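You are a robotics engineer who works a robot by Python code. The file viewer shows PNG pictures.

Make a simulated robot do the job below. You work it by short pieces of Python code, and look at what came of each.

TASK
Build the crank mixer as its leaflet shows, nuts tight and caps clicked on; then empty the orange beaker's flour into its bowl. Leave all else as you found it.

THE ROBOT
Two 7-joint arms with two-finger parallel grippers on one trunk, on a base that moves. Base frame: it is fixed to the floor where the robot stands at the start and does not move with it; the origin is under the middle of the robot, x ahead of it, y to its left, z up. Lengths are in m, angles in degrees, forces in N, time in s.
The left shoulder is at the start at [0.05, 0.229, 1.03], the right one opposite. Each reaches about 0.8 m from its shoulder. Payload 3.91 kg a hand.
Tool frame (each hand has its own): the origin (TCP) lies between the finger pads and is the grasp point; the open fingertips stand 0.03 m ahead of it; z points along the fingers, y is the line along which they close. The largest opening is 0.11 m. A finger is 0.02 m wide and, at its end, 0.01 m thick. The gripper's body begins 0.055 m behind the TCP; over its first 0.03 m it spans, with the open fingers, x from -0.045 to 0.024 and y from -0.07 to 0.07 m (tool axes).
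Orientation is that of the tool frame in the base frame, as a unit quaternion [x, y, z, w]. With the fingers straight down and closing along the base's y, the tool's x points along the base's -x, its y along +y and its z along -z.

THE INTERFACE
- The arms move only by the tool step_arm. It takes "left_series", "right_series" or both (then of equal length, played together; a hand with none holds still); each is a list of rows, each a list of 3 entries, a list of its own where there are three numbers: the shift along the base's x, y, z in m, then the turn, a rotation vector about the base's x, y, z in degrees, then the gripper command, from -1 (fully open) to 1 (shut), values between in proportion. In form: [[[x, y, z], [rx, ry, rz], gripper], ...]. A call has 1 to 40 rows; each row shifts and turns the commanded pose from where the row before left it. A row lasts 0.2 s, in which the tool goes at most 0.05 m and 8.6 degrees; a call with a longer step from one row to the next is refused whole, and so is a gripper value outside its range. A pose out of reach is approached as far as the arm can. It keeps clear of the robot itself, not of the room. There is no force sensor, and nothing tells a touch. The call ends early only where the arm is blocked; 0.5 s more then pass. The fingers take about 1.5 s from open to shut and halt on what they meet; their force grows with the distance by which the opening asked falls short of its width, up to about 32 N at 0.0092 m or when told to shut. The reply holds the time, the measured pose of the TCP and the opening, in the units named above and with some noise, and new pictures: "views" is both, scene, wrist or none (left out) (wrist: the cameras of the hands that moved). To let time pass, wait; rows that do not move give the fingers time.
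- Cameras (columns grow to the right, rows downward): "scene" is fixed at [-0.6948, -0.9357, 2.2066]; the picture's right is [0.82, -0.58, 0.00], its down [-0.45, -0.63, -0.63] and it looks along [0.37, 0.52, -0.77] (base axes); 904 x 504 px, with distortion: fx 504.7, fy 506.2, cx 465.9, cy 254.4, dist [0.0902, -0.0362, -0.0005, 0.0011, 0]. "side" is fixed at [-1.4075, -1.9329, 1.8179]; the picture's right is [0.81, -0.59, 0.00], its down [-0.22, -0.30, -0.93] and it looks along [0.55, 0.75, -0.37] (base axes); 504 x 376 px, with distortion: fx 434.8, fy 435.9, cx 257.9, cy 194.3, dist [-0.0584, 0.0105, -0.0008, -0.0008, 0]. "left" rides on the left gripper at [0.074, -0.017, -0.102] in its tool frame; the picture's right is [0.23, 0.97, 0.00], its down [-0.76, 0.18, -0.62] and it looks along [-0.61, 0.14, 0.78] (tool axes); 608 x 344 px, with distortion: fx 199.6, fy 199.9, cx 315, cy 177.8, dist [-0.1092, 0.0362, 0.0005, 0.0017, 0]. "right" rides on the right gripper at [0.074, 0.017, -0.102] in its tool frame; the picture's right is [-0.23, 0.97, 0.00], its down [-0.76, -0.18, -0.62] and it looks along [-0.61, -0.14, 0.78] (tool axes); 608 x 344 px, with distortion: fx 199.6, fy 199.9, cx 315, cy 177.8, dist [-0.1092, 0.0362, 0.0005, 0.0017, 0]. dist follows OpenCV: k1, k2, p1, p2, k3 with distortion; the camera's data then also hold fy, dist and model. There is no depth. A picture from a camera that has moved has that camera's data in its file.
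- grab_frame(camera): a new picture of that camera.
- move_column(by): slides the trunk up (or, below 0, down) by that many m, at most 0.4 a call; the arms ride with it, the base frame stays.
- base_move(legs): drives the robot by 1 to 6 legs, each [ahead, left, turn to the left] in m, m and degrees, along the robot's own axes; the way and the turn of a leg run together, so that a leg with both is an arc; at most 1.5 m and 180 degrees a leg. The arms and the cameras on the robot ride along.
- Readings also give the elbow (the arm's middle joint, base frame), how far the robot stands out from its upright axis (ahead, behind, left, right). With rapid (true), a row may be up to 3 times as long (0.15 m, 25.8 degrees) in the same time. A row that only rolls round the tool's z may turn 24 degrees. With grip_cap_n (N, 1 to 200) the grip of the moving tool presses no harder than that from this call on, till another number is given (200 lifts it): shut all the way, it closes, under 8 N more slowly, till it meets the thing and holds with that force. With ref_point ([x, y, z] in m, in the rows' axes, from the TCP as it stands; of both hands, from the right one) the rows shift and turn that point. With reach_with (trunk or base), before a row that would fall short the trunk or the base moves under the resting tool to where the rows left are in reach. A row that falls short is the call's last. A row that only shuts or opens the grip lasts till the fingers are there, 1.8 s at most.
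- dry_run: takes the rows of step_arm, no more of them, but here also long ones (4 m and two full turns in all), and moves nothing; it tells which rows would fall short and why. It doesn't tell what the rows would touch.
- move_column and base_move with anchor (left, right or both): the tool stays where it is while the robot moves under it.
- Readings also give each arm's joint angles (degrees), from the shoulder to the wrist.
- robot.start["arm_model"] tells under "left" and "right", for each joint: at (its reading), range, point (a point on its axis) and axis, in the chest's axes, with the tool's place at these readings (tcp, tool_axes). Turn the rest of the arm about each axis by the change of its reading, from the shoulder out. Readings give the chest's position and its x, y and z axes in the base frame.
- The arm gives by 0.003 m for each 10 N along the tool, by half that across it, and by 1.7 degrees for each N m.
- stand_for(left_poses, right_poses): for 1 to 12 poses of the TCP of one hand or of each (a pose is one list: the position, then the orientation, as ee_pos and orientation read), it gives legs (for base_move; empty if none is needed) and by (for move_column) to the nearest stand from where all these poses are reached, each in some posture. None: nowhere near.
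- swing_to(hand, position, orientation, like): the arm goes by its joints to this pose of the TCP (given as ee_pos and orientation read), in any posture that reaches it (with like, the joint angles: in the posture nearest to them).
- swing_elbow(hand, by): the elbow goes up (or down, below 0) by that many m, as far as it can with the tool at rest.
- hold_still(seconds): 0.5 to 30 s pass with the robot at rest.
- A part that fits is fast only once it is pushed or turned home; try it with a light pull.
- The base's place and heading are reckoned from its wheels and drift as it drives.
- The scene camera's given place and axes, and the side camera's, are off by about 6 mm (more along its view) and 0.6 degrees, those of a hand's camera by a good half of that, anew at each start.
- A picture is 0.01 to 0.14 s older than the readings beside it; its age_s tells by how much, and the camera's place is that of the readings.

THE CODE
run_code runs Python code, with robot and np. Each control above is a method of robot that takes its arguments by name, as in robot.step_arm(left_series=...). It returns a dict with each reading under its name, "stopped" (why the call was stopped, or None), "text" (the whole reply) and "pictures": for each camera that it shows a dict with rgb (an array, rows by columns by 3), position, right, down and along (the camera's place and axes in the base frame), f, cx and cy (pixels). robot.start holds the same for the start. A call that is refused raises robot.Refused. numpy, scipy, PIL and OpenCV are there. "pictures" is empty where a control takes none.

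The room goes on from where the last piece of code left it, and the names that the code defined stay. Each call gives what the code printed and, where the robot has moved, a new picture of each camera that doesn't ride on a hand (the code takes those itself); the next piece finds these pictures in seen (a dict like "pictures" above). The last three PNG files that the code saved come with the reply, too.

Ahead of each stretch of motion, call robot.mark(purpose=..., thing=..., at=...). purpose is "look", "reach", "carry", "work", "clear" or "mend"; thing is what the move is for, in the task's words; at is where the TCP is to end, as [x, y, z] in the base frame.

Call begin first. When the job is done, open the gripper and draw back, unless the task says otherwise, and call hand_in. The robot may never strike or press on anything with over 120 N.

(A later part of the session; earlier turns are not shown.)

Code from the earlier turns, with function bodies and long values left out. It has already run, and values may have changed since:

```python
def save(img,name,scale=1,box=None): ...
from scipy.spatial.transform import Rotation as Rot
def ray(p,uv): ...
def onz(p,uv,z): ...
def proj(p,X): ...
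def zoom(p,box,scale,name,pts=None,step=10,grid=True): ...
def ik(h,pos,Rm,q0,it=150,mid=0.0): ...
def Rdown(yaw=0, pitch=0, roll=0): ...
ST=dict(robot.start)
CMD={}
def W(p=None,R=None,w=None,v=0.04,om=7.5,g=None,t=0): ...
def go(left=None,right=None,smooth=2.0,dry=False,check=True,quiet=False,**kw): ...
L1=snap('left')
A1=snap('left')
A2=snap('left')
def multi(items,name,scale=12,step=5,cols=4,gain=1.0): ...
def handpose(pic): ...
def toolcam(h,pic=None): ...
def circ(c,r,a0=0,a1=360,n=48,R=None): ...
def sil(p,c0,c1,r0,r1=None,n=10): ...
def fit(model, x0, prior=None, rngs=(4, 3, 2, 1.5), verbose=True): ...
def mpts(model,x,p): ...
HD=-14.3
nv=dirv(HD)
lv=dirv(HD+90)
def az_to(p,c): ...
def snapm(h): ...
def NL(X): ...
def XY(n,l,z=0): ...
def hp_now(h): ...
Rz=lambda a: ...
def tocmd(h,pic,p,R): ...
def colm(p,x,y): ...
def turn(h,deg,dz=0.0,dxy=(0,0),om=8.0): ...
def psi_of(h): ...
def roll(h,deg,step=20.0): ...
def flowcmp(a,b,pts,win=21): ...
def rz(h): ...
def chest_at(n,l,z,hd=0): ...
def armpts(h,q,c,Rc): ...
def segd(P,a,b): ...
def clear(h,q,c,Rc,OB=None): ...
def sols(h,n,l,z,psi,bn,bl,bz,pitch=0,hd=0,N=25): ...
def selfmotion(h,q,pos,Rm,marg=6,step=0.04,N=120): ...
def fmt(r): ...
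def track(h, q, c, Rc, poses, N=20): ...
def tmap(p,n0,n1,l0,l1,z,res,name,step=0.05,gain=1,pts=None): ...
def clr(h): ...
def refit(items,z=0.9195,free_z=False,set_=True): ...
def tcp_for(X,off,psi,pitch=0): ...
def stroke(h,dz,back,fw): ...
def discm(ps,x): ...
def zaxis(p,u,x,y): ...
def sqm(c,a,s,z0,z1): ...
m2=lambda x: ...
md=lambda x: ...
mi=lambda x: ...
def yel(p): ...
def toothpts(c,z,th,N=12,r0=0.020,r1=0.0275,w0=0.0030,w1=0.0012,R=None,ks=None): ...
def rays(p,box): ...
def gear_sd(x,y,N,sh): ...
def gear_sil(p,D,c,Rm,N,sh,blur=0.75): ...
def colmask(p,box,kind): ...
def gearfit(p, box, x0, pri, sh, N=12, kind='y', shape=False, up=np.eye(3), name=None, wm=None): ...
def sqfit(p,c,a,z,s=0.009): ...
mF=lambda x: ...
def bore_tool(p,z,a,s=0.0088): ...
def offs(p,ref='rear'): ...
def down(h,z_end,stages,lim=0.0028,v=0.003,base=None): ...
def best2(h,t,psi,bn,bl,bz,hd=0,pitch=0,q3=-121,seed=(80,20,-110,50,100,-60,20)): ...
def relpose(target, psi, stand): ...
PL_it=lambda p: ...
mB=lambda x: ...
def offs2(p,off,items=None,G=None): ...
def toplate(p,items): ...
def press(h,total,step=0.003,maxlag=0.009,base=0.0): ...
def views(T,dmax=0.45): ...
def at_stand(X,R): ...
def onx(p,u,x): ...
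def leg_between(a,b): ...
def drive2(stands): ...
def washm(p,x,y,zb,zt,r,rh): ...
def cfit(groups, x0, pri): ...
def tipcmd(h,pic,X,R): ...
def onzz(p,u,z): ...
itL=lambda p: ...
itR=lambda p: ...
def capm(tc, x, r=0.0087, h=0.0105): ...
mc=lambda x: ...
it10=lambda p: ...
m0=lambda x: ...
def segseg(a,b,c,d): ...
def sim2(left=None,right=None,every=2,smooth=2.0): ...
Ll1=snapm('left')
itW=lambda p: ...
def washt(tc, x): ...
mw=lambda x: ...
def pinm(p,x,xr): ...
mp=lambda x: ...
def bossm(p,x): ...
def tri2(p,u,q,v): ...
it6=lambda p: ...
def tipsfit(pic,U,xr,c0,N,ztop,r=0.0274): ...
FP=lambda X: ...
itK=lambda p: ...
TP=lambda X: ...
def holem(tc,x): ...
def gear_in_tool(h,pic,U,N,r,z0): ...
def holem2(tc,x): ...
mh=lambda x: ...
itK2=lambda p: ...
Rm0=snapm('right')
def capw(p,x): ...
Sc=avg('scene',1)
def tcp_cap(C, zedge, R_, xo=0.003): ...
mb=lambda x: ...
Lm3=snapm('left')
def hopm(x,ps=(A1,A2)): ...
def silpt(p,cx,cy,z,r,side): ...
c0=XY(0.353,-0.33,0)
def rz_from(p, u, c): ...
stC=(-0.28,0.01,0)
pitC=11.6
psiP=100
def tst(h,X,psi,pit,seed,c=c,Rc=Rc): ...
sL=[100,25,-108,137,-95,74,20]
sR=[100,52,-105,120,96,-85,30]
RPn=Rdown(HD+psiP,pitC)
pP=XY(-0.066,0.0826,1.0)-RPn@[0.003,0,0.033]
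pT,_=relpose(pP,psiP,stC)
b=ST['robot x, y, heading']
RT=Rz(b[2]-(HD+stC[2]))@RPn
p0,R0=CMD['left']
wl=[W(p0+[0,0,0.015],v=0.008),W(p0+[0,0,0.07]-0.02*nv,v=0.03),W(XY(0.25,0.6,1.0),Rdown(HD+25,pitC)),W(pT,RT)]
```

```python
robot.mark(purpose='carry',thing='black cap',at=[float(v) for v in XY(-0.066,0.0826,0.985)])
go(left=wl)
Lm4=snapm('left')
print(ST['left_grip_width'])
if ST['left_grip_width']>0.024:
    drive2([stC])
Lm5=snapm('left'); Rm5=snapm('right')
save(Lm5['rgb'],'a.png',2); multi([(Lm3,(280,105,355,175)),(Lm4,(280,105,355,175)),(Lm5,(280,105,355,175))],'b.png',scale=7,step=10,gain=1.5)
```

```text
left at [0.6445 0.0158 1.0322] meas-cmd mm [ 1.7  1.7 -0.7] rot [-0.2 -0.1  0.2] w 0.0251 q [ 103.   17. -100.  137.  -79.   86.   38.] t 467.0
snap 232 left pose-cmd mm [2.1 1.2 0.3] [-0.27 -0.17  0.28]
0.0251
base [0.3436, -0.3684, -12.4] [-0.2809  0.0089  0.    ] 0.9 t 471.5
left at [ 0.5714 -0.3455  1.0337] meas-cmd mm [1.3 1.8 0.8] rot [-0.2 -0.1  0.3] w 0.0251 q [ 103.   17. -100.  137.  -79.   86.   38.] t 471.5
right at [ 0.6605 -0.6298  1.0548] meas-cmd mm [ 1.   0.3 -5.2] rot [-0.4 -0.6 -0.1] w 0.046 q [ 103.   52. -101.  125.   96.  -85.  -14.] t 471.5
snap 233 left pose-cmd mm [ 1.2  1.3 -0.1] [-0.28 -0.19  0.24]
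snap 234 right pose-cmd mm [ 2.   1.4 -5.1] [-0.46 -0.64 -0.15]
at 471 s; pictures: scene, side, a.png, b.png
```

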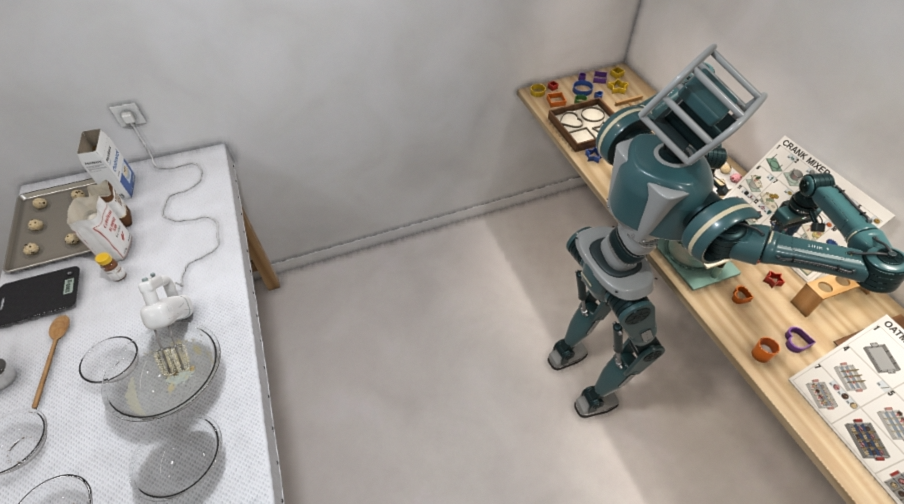

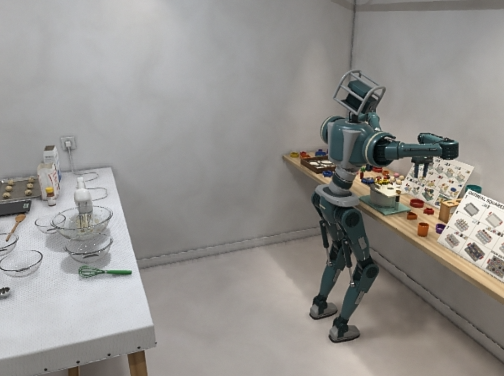

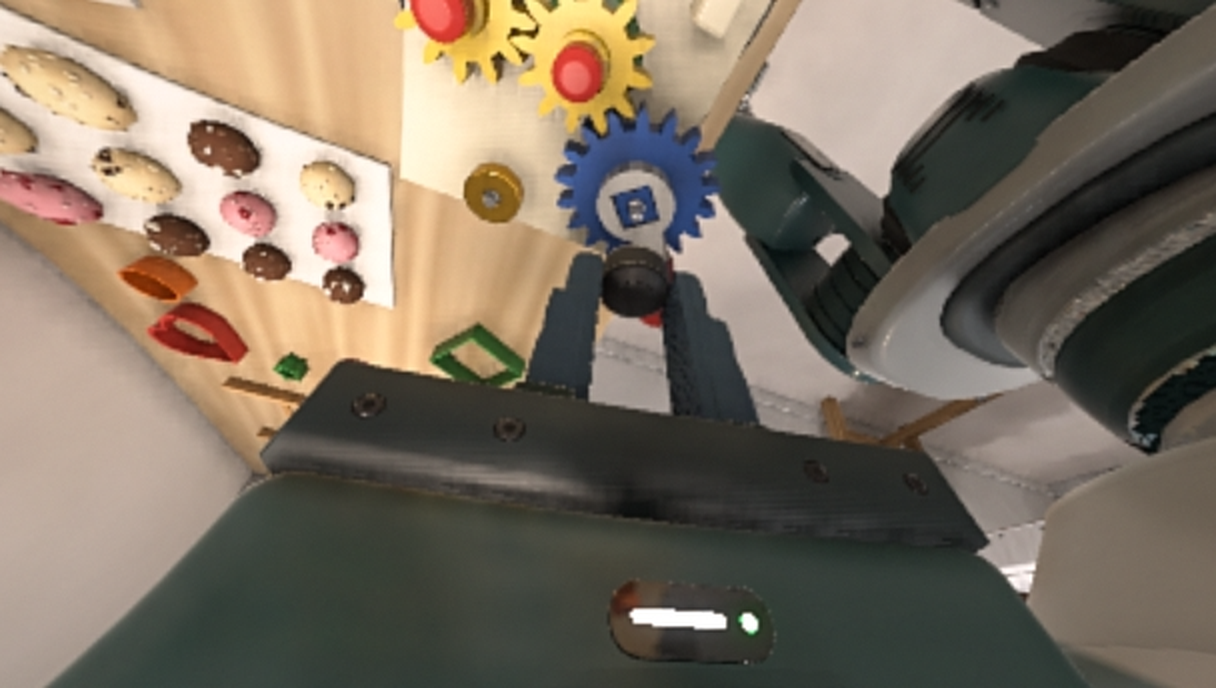

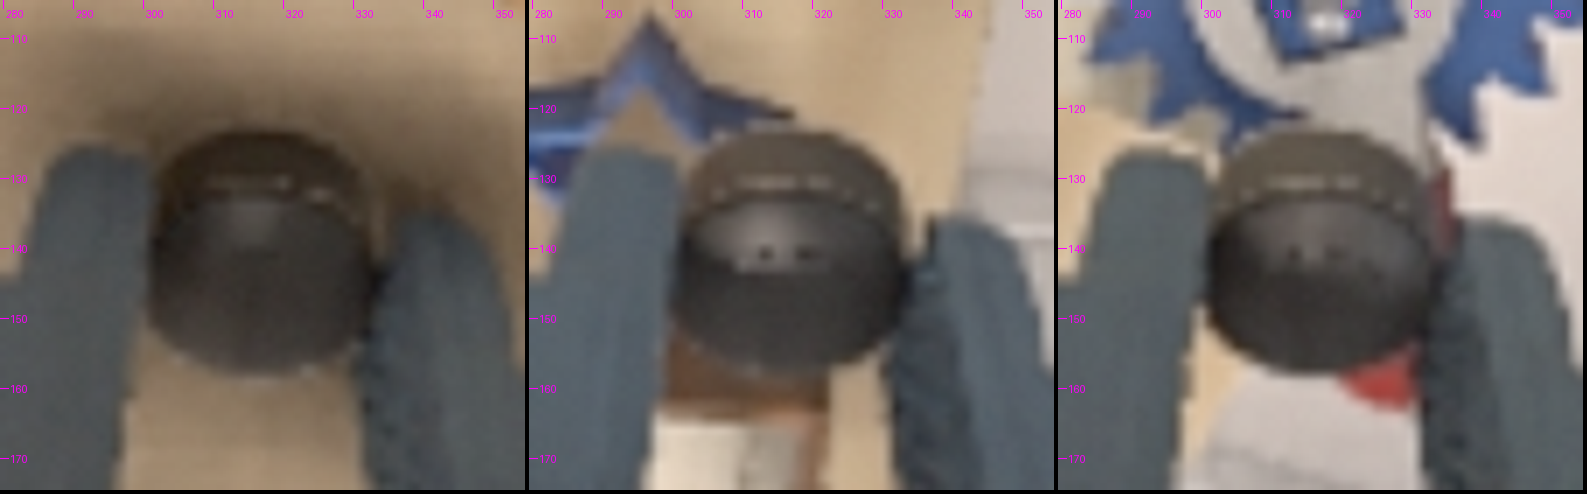

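```python
itP=lambda p:[(p,'F',0.53,0.64),(p,'B',0.78,0.97),(p,'L',0.82,0.97),(p,'L',0.33,0.48)]
xr,mr=refit(itP(Lm5),free_z=True,set_=True)
zoom(Lm5,(180,0,420,170),5.5,'a.png',mpts(mr,xr,Lm5),step=20)
TP=lambda X:Rz(-xr[2])@(np.array(X)-np.r_[xr[:2],xr[3]])
def capm2(tc,x,pit):
    Rc=Rot.from_rotvec(np.radians([0,x[3],0])).as_matrix()@Rdown(0,pit).T
    c=np.array(x[:3]); up=Rc[:,2]; r,h=x[4],x[5]
    v=Rc.T@(np.array(tc['position'])-c); a=np.degrees(np.arctan2(v[1],v[0]))
    return [(tc,circ(c,r,a-60,a+60,16,R=Rc)),(tc,circ(c+h*up,r,a+120,a+240,16,R=Rc))]
res=[]
for pic in(Lm4,Lm5):
    tc=toolcam('left',pic); mc=lambda x:capm2(tc,x,pitC)
    xc=fit(mc,[0.004,0,0.0335,0,0.0126,0.0115],[.003,.002,.0005,0.3,.0004,.002],(3,2,1.5,1.2)); res.append(xc)
zoom(Lm5,(290,85,345,165),11,'b.png',mpts(mc,xc,tc),step=5)
```

```text
fit [  0.6183  -0.4377 -13.2943   0.9188] sd mm [  0.1    0.28 135.75   0.33] n 120 med px 0.12
shift NL mm [2.4 5. ] hd 0.05 z 0.9188
fit [ 0.0032 -0.0001  0.0335  0.03    0.0126  0.0095] sd mm [  0.4    0.16   0.5  299.06   0.28   0.75] n 30 med px 0.08
fit [ 0.0032 -0.0004  0.0335 -0.0058  0.0125  0.0105] sd mm [  0.4    0.17   0.5  299.13   0.28   0.73] n 32 med px 0.16
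at 471 s; pictures: a.png, b.png
```

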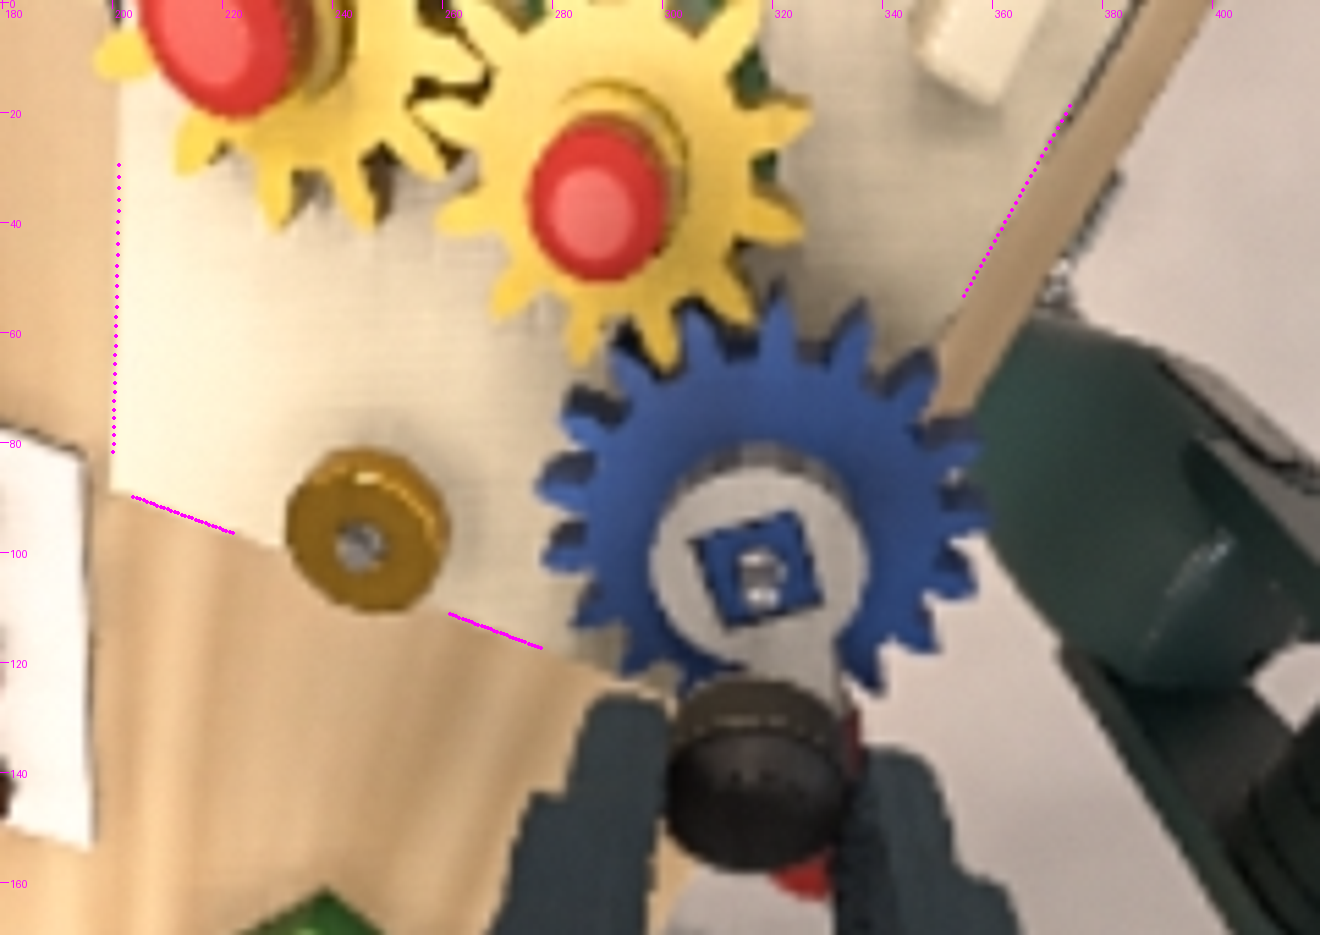

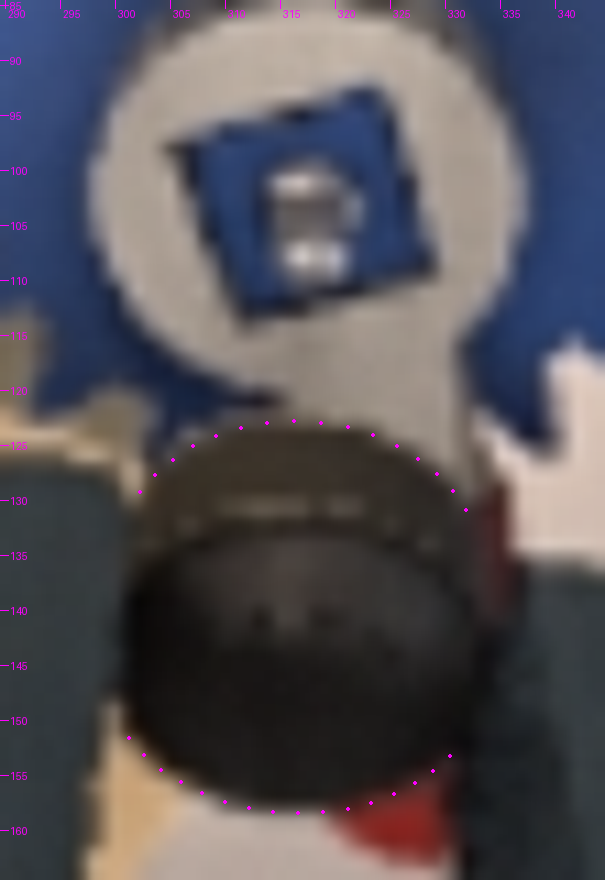

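```python
Pc=np.array([TP(onz(Lm5,u,xr[3]+0.031)) for u in((304.3,97.6),(324,92.2),(329.2,109.3),(311.5,113.8))]); print(Pc.mean(0),[np.linalg.norm(Pc[i]-Pc[(i+1)%4]).round(4) for i in range(4)], TP(onz(Lm5,(317.8,107.3),xr[3]+0.0372)))
GC=np.array([0.003,-0.0002,0.0339]); GO=GC; PK=np.array([-0.0661,0.0828,0])
d=offs2(Lm5,PK,itP(Lm5))
RPn=Rdown(HD+psiP,pitC); pt=XY(PK[0],PK[1],0.9645)-RPn@GC
pc,Rc_=tocmd('left',Lm5,pt,RPn)
wl=[W(pc+[0,0,0.012],Rc_,v=0.015),W(pc,v=0.005)]
psiH=35; pitH=12; RH=Rdown(HD+psiH,pitH)
wr=[W(XY(0.2,-0.31,1.075),Rdown(HD+55,6),w=0.08),W(XY(0.325,-0.345,1.065),RH,w=0.104)]
sim2(wl,wr)
```

```text
[-0.0658  0.0827  0.031 ] [np.float64(0.0185), np.float64(0.0178), np.float64(0.0176), np.float64(0.0179)] [-0.0666  0.0827  0.0372]
fit [  0.6183  -0.4376 -13.3031   0.9188] sd mm [  0.1    0.28 135.67   0.33] n 120 med px 0.12
shift NL mm [-0.  0.] hd -0.01 z 0.9188
part-target mm n,l -1.1 -0.7 z 0.999
0 L [-0.068  0.077  1.033] [ 106.   16. -103.  137.  -78.   83.   37.] R [ 0.084 -0.178  1.06 ] [102.  53. -98. 125.  97. -87. -14.] d 0.206 leaf 0.58 0.24 0.0 0.0
2 L [-0.067  0.077  1.019] [ 106.   15. -106.  137.  -80.   80.   36.] R [ 0.109 -0.207  1.063] [100.  57. -96. 120.  96. -88. -16.] d 0.245 leaf 0.58 0.24 0.0 0.0
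4 L [-0.066  0.077  1.003] [ 104.   14. -108.  136.  -83.   80.   37.] R [ 0.16  -0.264  1.07 ] [ 98.  61. -93. 109.  96. -89. -18.] d 0.293 leaf 0.58 0.22 0.0 0.0
6 L [-0.066  0.077  0.998] [ 103.   14. -108.  136.  -84.   80.   37.] R [ 0.216 -0.312  1.073] [ 95.  60. -90.  94.  95. -88. -18.] d 0.295 leaf 0.57 0.21 0.0 0.0
8 L [-0.066  0.077  0.998] [ 103.   14. -108.  136.  -84.   80.   37.] R [ 0.288 -0.335  1.068] [ 92.  52. -87.  74.  93. -85. -18.] d 0.295 leaf 0.57 0.19 0.0 0.0
10 L [-0.066  0.077  0.998] [ 103.   15. -108.  136.  -84.   80.   37.] R [ 0.325 -0.345  1.065] [ 90.  47. -84.  62.  91. -84. -19.] d 0.295 leaf 0.57 0.19 0.0 0.0
at 471 s; pictures: none, as the robot has not moved
```

```python
robot.mark(purpose='carry',thing='black cap (the right hand goes on to the hopper)',at=[float(v) for v in XY(-0.066,0.0826,0.985)])
go(left=wl,right=wr)
Lm6=snapm('left'); Rm6=snapm('right')
itP2=lambda p:[(p,'F',0.53,0.64),(p,'B',0.8,0.97),(p,'L',0.82,0.97),(p,'L',0.42,0.48)]
xr,mr=refit(itP2(Lm6),free_z=True,set_=False); d=offs2(Lm6,PK,itP2(Lm6))
zoom(Lm6,(170,0,420,190),5.3,'a.png',mpts(mr,xr,Lm6),step=20)
save(Rm6['rgb'],'b.png',2)
```

```text
left at [ 0.5736 -0.346   0.9982] meas-cmd mm [ 2.2  1.  -0.2] rot [-0.6 -0.4  0.3] w 0.0251 q [  98.   16. -107.  136.  -88.   83.   38.] t 474.4
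right at [ 0.8548 -0.8482  1.0608] meas-cmd mm [-0.5 -0.1 -4.2] rot [-0.5 -0.  -0.6] w 0.1039 q [ 96.  47. -98.  64.  98. -77. -18.] t 474.4
snap 235 left pose-cmd mm [ 2.5  0.4 -0.3] [-0.59 -0.38  0.24]
snap 236 right pose-cmd mm [-0.6  0.7 -3.9] [-0.49 -0.06 -0.59]
fit [  0.6184  -0.4376 -13.6327   0.9183] sd mm [  0.1    0.3  146.73   0.29] n 118 med px 0.12
shift NL mm [0.1 0. ] hd -0.34 z 0.9183
fit [  0.6184  -0.4376 -13.6327   0.9183] sd mm [  0.1    0.3  146.73   0.29] n 118 med px 0.12
shift NL mm [0.1 0. ] hd -0.34 z 0.9183
part-target mm n,l 1.1 -1.1 z 0.9642
at 474 s; pictures: scene, side, a.png, b.png
```

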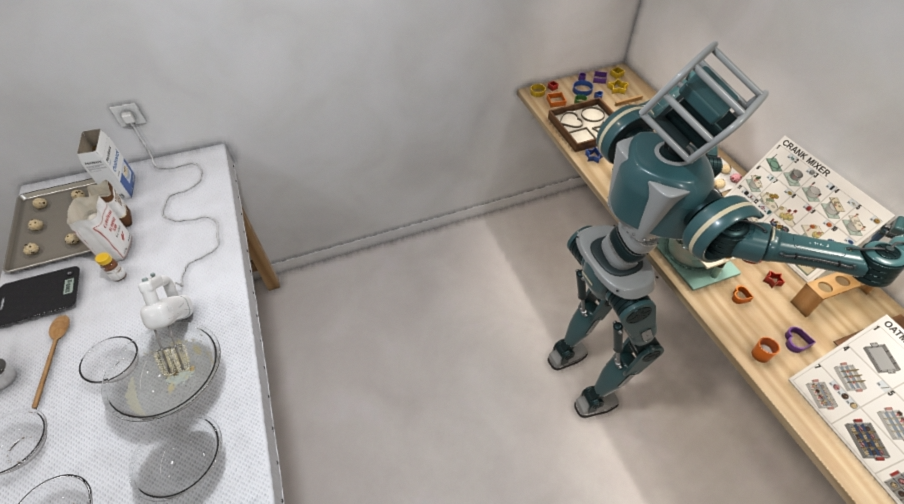

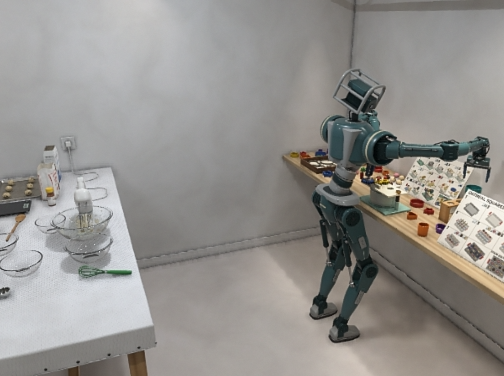

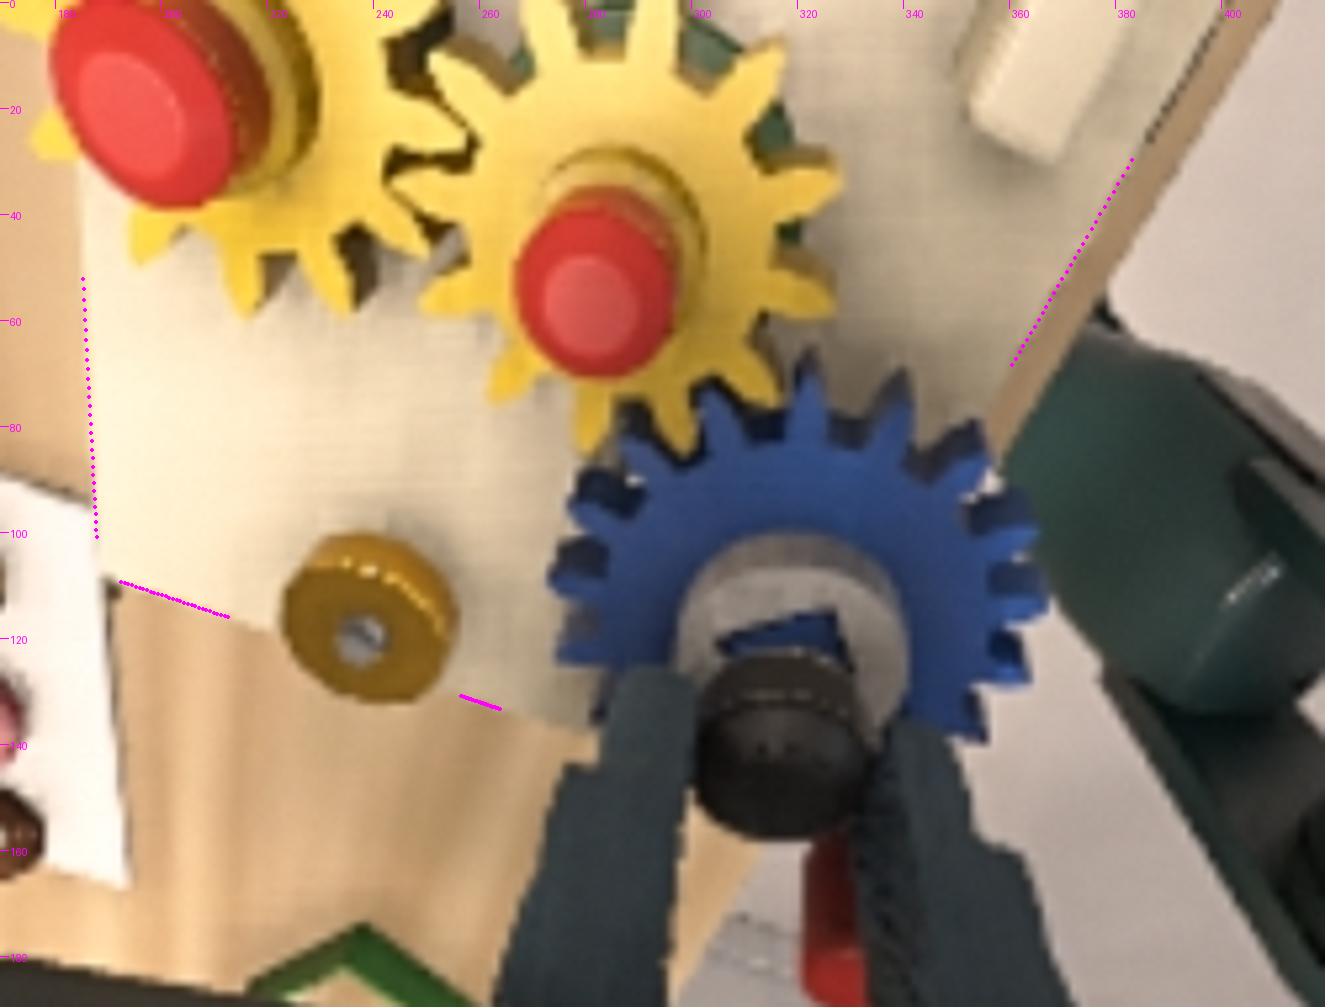

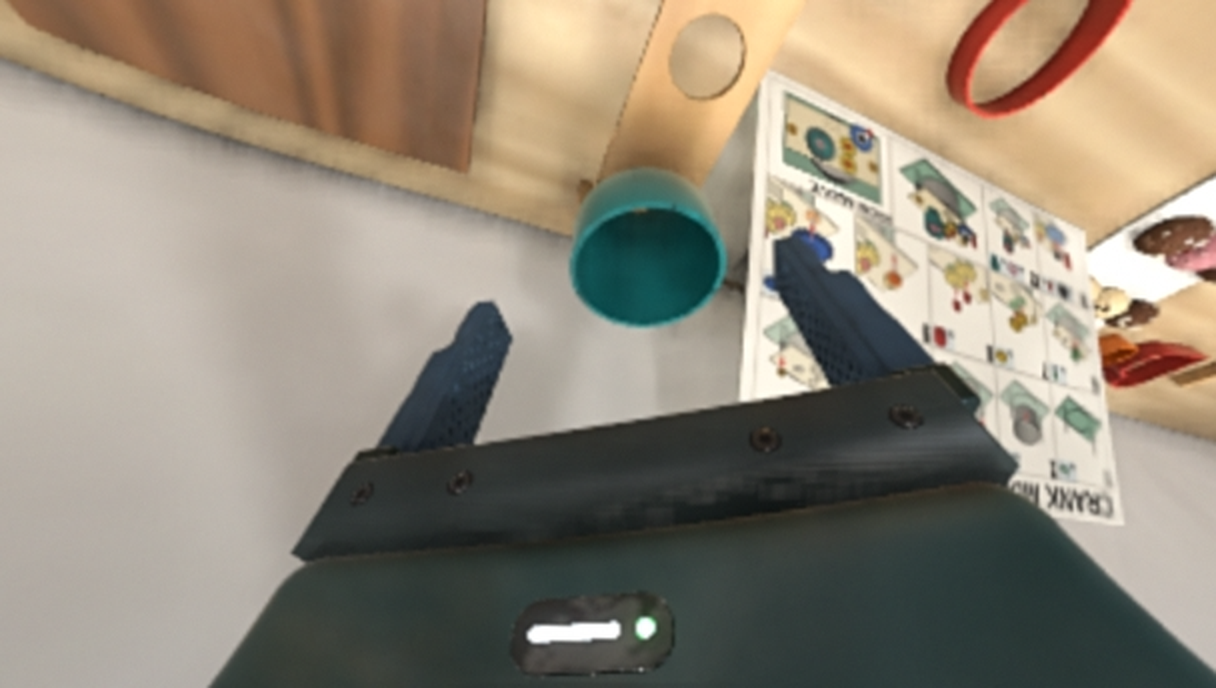

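```python
def hubfit(pic,xr,G=None,arcs=((55,100),(-100,-55))):
    P=np.r_[xr[:2],0]+Rz(xr[2])@PK
    def m(x):
        a=az_to(pic,[x[0],x[1],0]); zt=xr[3]+0.031
        return [(pic,circ([x[0],x[1],zt],x[2],a+a0,a+a1,10)) for a0,a1 in arcs]+[(pic,circ([x[0],x[1],zt],x[2],a-40,a+40,10)),(pic,circ([x[0],x[1],zt-0.0095],x[2],a-45,a+45,12))]
    x=fit(m,[P[0],P[1],0.0179],[.002,.002,.0002],(2.5,2,1.5),verbose=False)
    hp,hR=handpose(pic); g=hp+hR@(GO if G is None else G); d=g-np.r_[x[:2],0]; print('hub in plate',(Rz(-xr[2])@np.r_[x[:2]-xr[:2],0]).round(4),'r',x[2].round(4),'part-hub mm',round(d@nv*1000,1),round(d@lv*1000,1)); return d,mpts(m,x,pic)
xr5,_=refit(itP(Lm5),free_z=True,set_=False); hubfit(Lm5,xr5)
d2,pts=hubfit(Lm6,xr)
zoom(Lm6,(285,90,350,165),12,'a.png',pts,step=5)
def hopw(p,x):
    a=az_to(p,[x[0],x[1],0])
    return [(p,circ([x[0],x[1],x[2]],x[3],a+95,a+265,30)),(p,circ([x[0],x[1],x[2]],x[3]-x[4],a-70,a+70,20)),(p,circ([x[0],x[1],x[2]-0.034],x[3],a-60,a+60,16))]
c_=onz(Rm6,(324,132),0.975); mh=lambda x:hopw(Rm6,x)
xh=fit(mh,[c_[0],c_[1],0.975,0.041,0.002],[.005,.005,.001,.003,.001],(4,3,2,1.5)); print(NL(xh[:3]))
zoom(Rm6,(275,75,375,170),10,'b.png',mpts(mh,xh,Rm6),step=10)
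```

```text
fit [  0.6183  -0.4376 -13.3031   0.9188] sd mm [  0.1    0.28 135.67   0.33] n 120 med px 0.12
shift NL mm [-0.  0.] hd -0.01 z 0.9188
hub in plate [-0.066   0.0828  0.    ] r 0.018 part-hub mm -1.2 -0.8
hub in plate [-0.0662  0.0823  0.    ] r 0.018 part-hub mm 1.2 -0.6
fit [ 0.8933 -0.8303  0.9756  0.0409  0.0034] sd mm [0.72 0.23 0.97 0.29 0.21] n 66 med px 0.23
[ 0.3579 -0.3189  0.9756]
at 474 s; pictures: a.png, b.png
```

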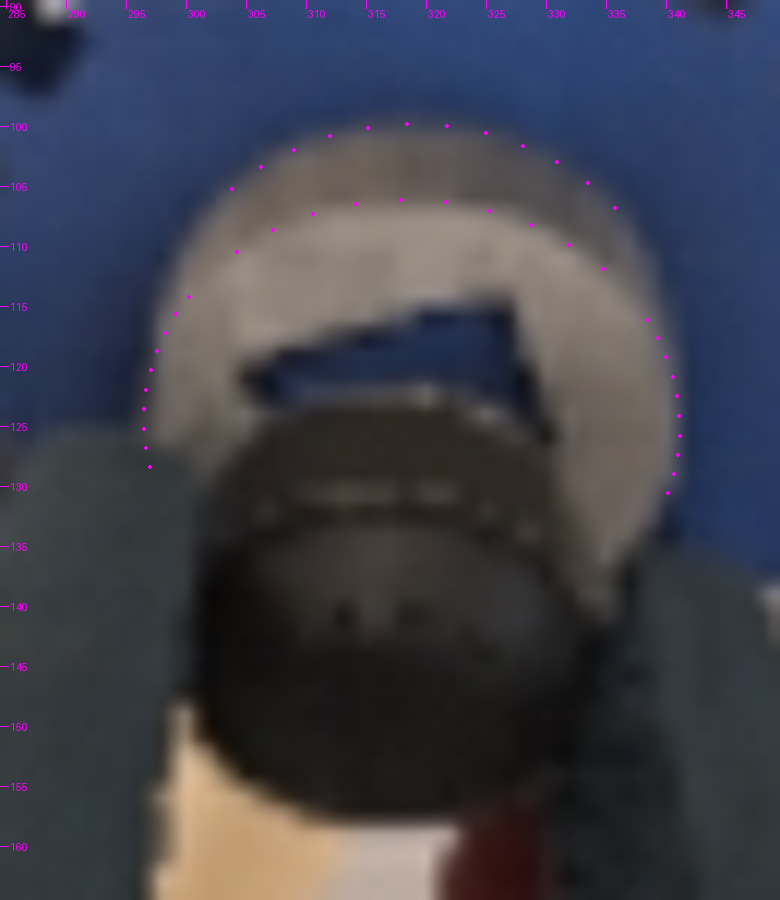

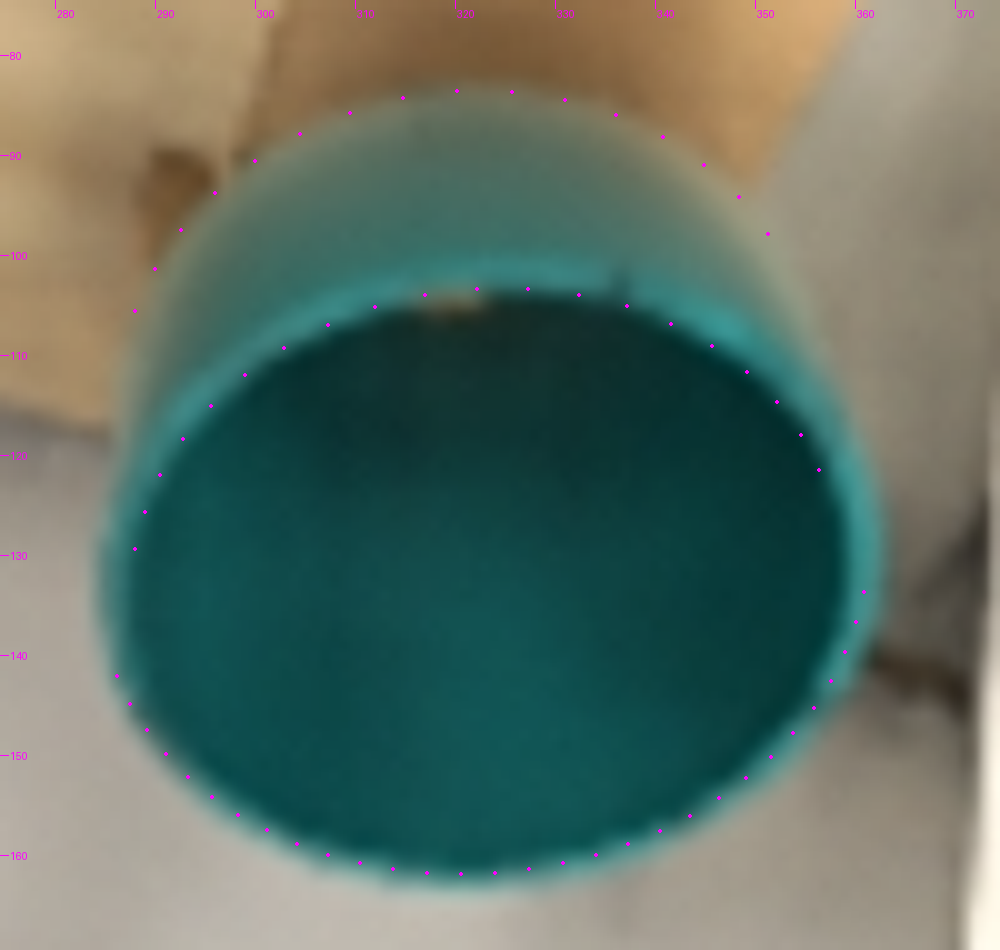

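```python
def hopi(p,x):
    a=az_to(p,[x[0],x[1],0])
    return [(p,circ([x[0],x[1],x[2]],x[3],0,360,60))]
mh=lambda x:hopi(Rm6,x)
c_=onz(Rm6,(323,132),0.9755); xh=fit(mh,[c_[0],c_[1],0.9755,0.0385],[.003,.003,.0007,.001],(2,1.5,1.2)); print(NL(xh[:3]))
print('leaflet edge',[NL(onz(Rm6,u,z)).round(3) for u,z in(((383,35),0.802),((374,130),0.93))])
HCt=xh[:3].copy()
ptH=HCt+[0,0,-0.02]-RH@[0,0,0.03]
pr,Rr_=tocmd('right',Rm6,ptH,RH)
dd=np.r_[((d+d2)/2)[:2],0]; p,R=CMD['left']; Rn_=tocmd('left',Lm6,p,Rdown(HD+psiP,pitC))[1]
# turn about the cap so that its place is kept
p2=p+R@GC-Rn_@GC
go(left=[W(p2-0.7*dd+[0,0,-0.002],Rn_,t=2),W(p2-0.7*dd+[0,0,-0.005],t=2)],right=[W(pr+[0,0,0.035],Rr_,v=0.02)],smooth=1.2)
Lm7=snapm('left'); Rm7=snapm('right')
xr,mr=refit(itP2(Lm7),free_z=True,set_=False); d=offs2(Lm7,PK,itP2(Lm7)); d2,pts=hubfit(Lm7,xr,arcs=((55,85),(-85,-55)))
zoom(Lm7,(285,90,350,165),10,'a.png',pts,step=5); save(Rm7['rgb'],'b.png',2)
```

```text
fit [ 0.8933 -0.8311  0.9758  0.0399] sd mm [0.54 0.17 0.68 0.18] n 58 med px 0.21
[ 0.3581 -0.3197  0.9758]
leaflet edge [array([ 0.272, -0.244,  0.802]), array([ 0.358, -0.24 ,  0.93 ])]
left at [ 0.5711 -0.3449  0.9938] meas-cmd mm [0.2 1.5 0.4] rot [-0.6 -0.2  0.1] w 0.0251 q [  97.   16. -108.  136.  -89.   83.   38.] t 475.8
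right at [ 0.8884 -0.8346  1.0189] meas-cmd mm [ 0.3 -0.5 -5.2] rot [-0.9  0.  -0.1] w 0.1039 q [ 91.  39. -98.  52.  99. -73. -22.] t 475.8
snap 237 left pose-cmd mm [1.  1.  0.6] [-0.67 -0.14  0.2 ]
snap 238 right pose-cmd mm [-0.1  0.2 -5.9] [-0.88  0.08 -0.12]
fit [  0.6176  -0.4369 -13.7127   0.9191] sd mm [  0.1    0.29 140.54   0.27] n 120 med px 0.12
shift NL mm [-0.9  0.6] hd -0.42 z 0.9191
fit [  0.6176  -0.4369 -13.7127   0.9191] sd mm [  0.1    0.29 140.54   0.27] n 120 med px 0.12
shift NL mm [-0.9  0.6] hd -0.42 z 0.9191
part-target mm n,l -0.7 -1.0 z 0.9601
hub in plate [-0.0661  0.0823  0.    ] r 0.0182 part-hub mm -0.6 -0.5
at 476 s; pictures: scene, side, a.png, b.png
```

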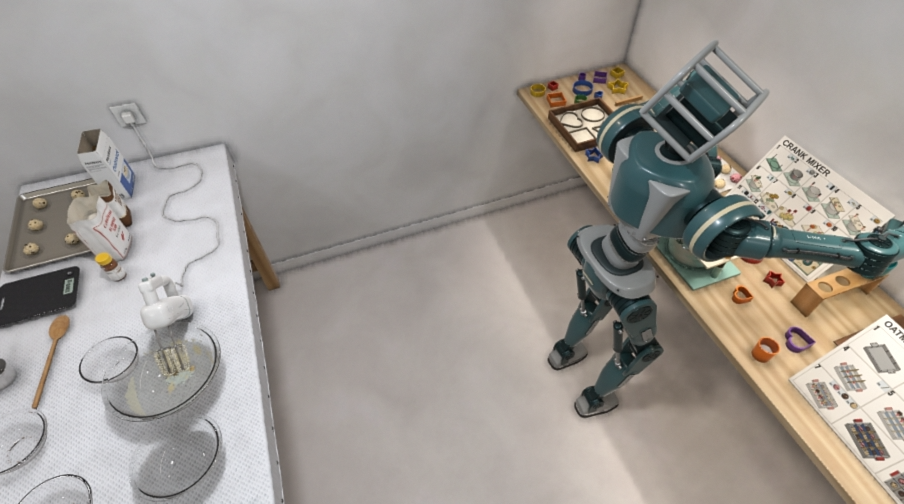

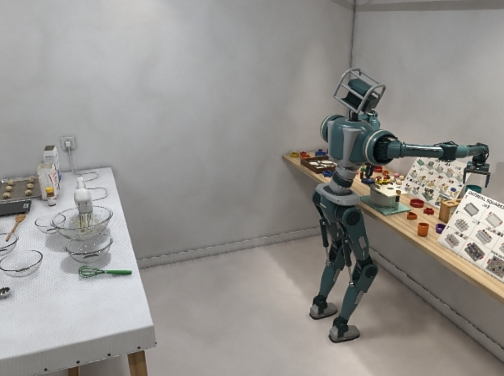

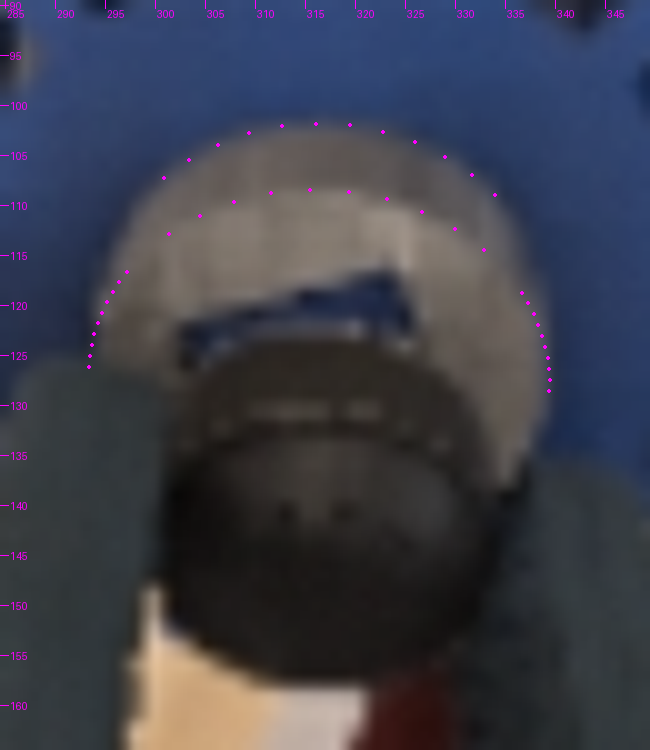

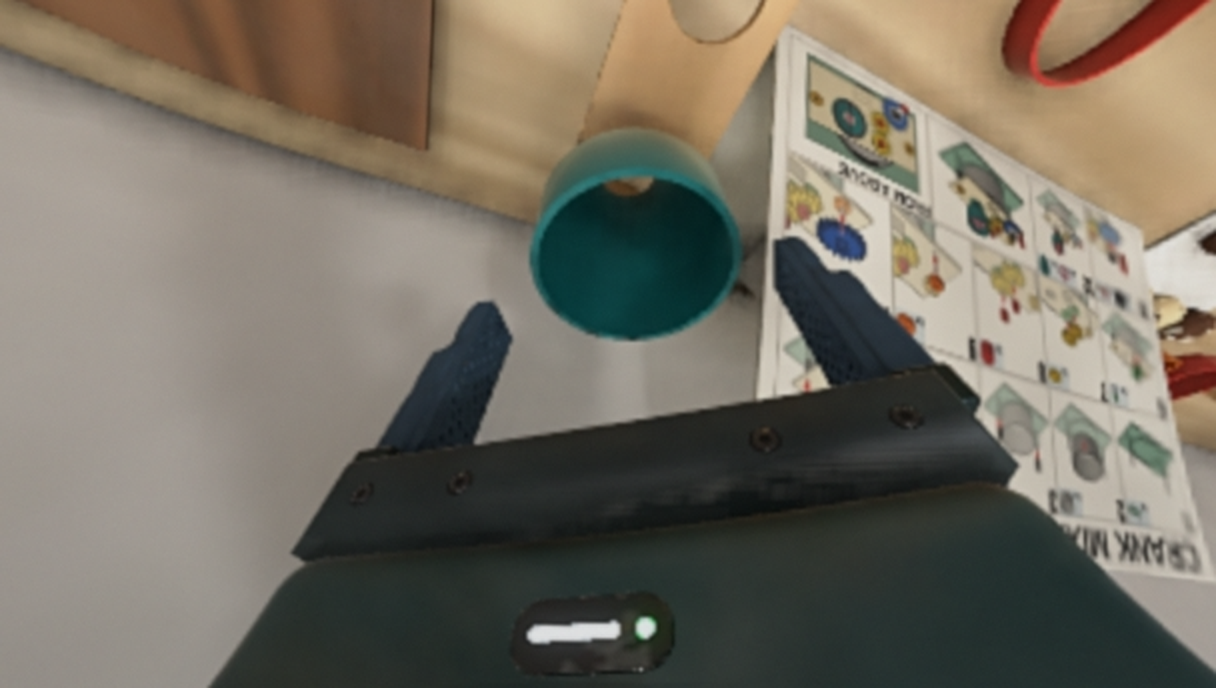

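```python
mh=lambda x:hopi(Rm7,x)
xh2=fit(mh,xh,[.003,.003,.0007,.0005],(3,2,1.5,1.2)); print(NL(xh2[:3]))
# the hopper's axis is to cross the middle of the pads, 10 mm under the rim
ptH=np.r_[xh2[:2],0.9755-0.010]-RH@[0,0,0.019]
pr,Rr_=tocmd('right',Rm7,ptH,RH)
dd=np.r_[((d+d2)/2)[:2],0]; p,R=CMD['left']
go(left=[W(p-0.65*dd+[0,0,-0.0025],t=2.5)],right=[W(pr,Rr_,v=0.012)],smooth=1.2)
Lm8=snapm('left'); Rm8=snapm('right')
xr,mr=refit(itP2(Lm8),free_z=True,set_=False); d=offs2(Lm8,PK,itP2(Lm8)); d2,pts=hubfit(Lm8,xr,arcs=((55,80),(-80,-55)))
zoom(Lm8,(285,90,350,165),10,'a.png',pts,step=5); save(Rm8['rgb'],'b.png',2)
```

```text
fit [ 0.8943 -0.8309  0.9759  0.0399] sd mm [0.5  0.14 0.63 0.21] n 58 med px 0.19
[ 0.359  -0.3193  0.9759]
left at [ 0.57   -0.3469  0.9928] meas-cmd mm [-1.4 -0.9  1.9] rot [-0.3 -0.2  0.3] w 0.0251 q [  97.   15. -108.  136.  -89.   83.   38.] t 477.2
right at [ 0.8914 -0.8332  0.985 ] meas-cmd mm [ 0.7 -0.6 -5. ] rot [-0.7 -0.3 -0. ] w 0.1039 q [ 87.  37. -98.  50.  99. -70. -23.] t 477.2
snap 239 left pose-cmd mm [-0.6 -0.9  1.3] [-0.44 -0.22  0.25]
snap 240 right pose-cmd mm [ 1.1  0.2 -5.1] [-0.73 -0.18 -0.11]
fit [  0.6162  -0.4379 -13.4867   0.9195] sd mm [  0.1    0.29 140.2    0.26] n 120 med px 0.12
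shift NL mm [-2.  -0.8] hd -0.19 z 0.9195
fit [  0.6162  -0.4379 -13.4867   0.9195] sd mm [  0.1    0.29 140.2    0.26] n 120 med px 0.12
shift NL mm [-2.  -0.8] hd -0.19 z 0.9195
part-target mm n,l 0.1 -1.0 z 0.9584
hub in plate [-0.066   0.0824  0.    ] r 0.0179 part-hub mm -0.1 -0.6
at 477 s; pictures: scene, side, a.png, b.png
```

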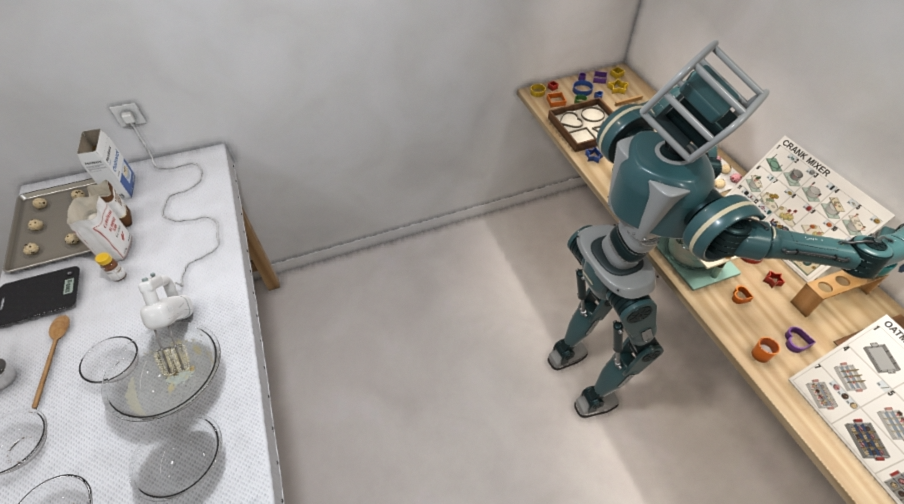

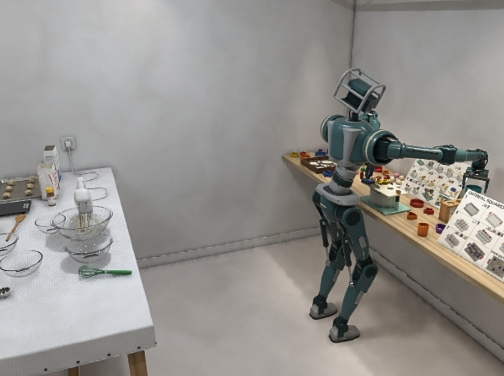

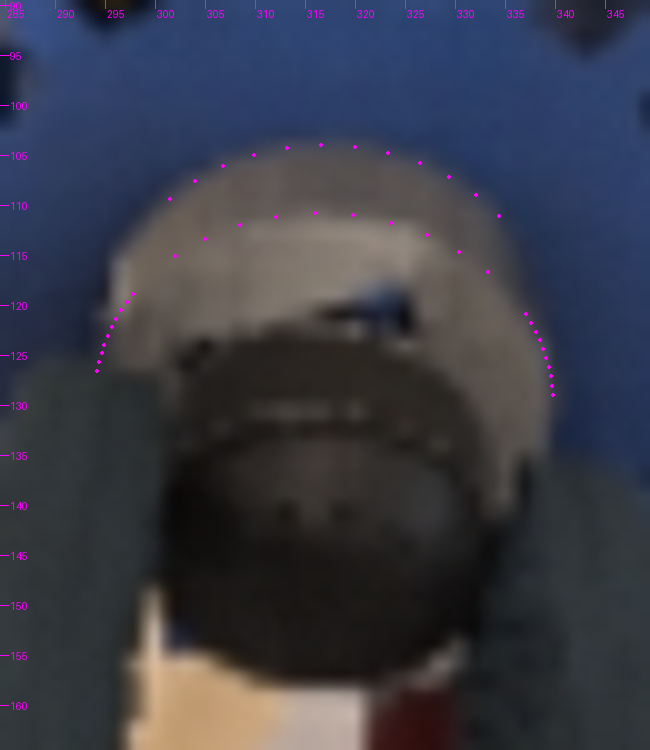

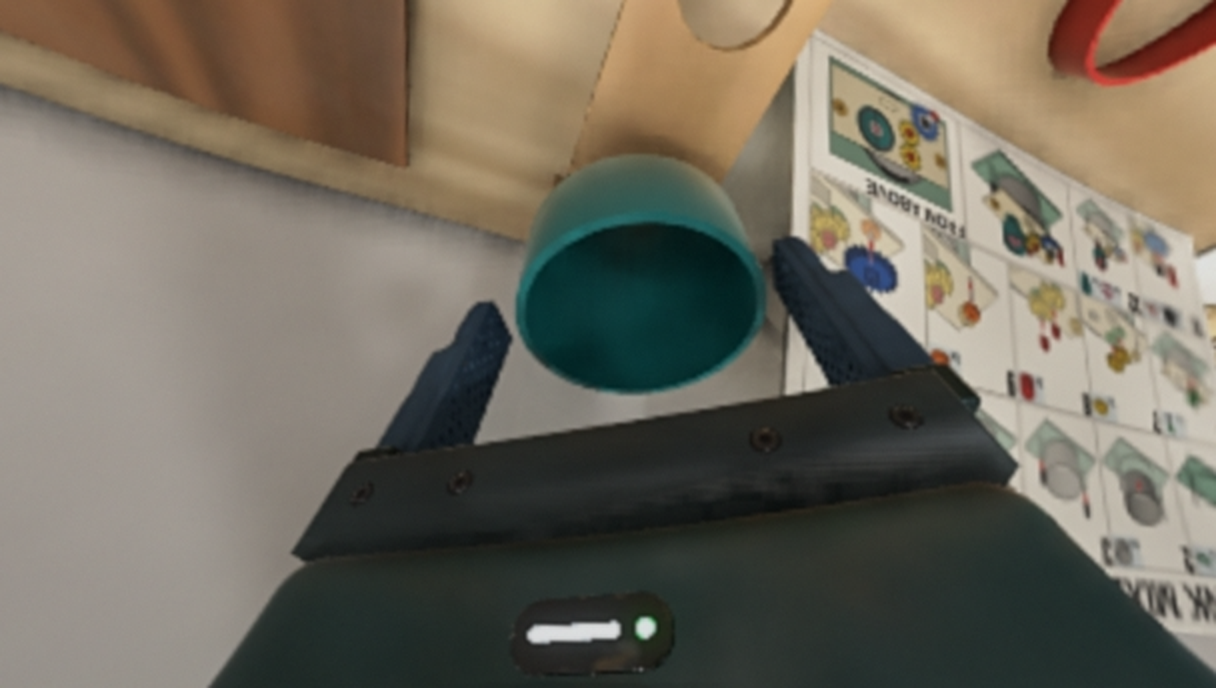

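```python
dd=np.r_[((d+d2)/2)[:2],0]; p,R=CMD['left']
robot.mark(purpose='work',thing='black cap',at=[float(v) for v in XY(-0.066,0.0826,0.984)])
go(left=[W(p-dd+[0,0,-0.0004],t=1.2),W(p-dd+[0,0,-0.0045],t=2)],smooth=0.8)
Lm9=snapm('left')
xr,mr=refit(itP2(Lm9),free_z=True,set_=False); d=offs2(Lm9,PK,itP2(Lm9))
multi([(Lm8,(285,95,350,165)),(Lm9,(285,95,350,165))],'a.png',scale=10,step=5,gain=1.4)
```

```text
left at [ 0.5726 -0.346   0.9881] meas-cmd mm [ 1.  -0.8  1.7] rot [-0.7 -0.4  0.3] w 0.0251 q [  97.   15. -109.  136.  -90.   82.   38.] t 478.2
snap 241 left pose-cmd mm [ 1.1 -1.6  1.4] [-0.69 -0.34  0.31]
fit [  0.6185  -0.4374 -13.5701   0.9197] sd mm [  0.1    0.29 141.42   0.26] n 120 med px 0.13
shift NL mm [0.1 0.3] hd -0.28 z 0.9197
fit [  0.6185  -0.4374 -13.5701   0.9197] sd mm [  0.1    0.29 141.42   0.26] n 120 med px 0.13
shift NL mm [0.1 0.3] hd -0.28 z 0.9197
part-target mm n,l -0.3 -1.7 z 0.954
at 478 s; pictures: scene, side, a.png
```

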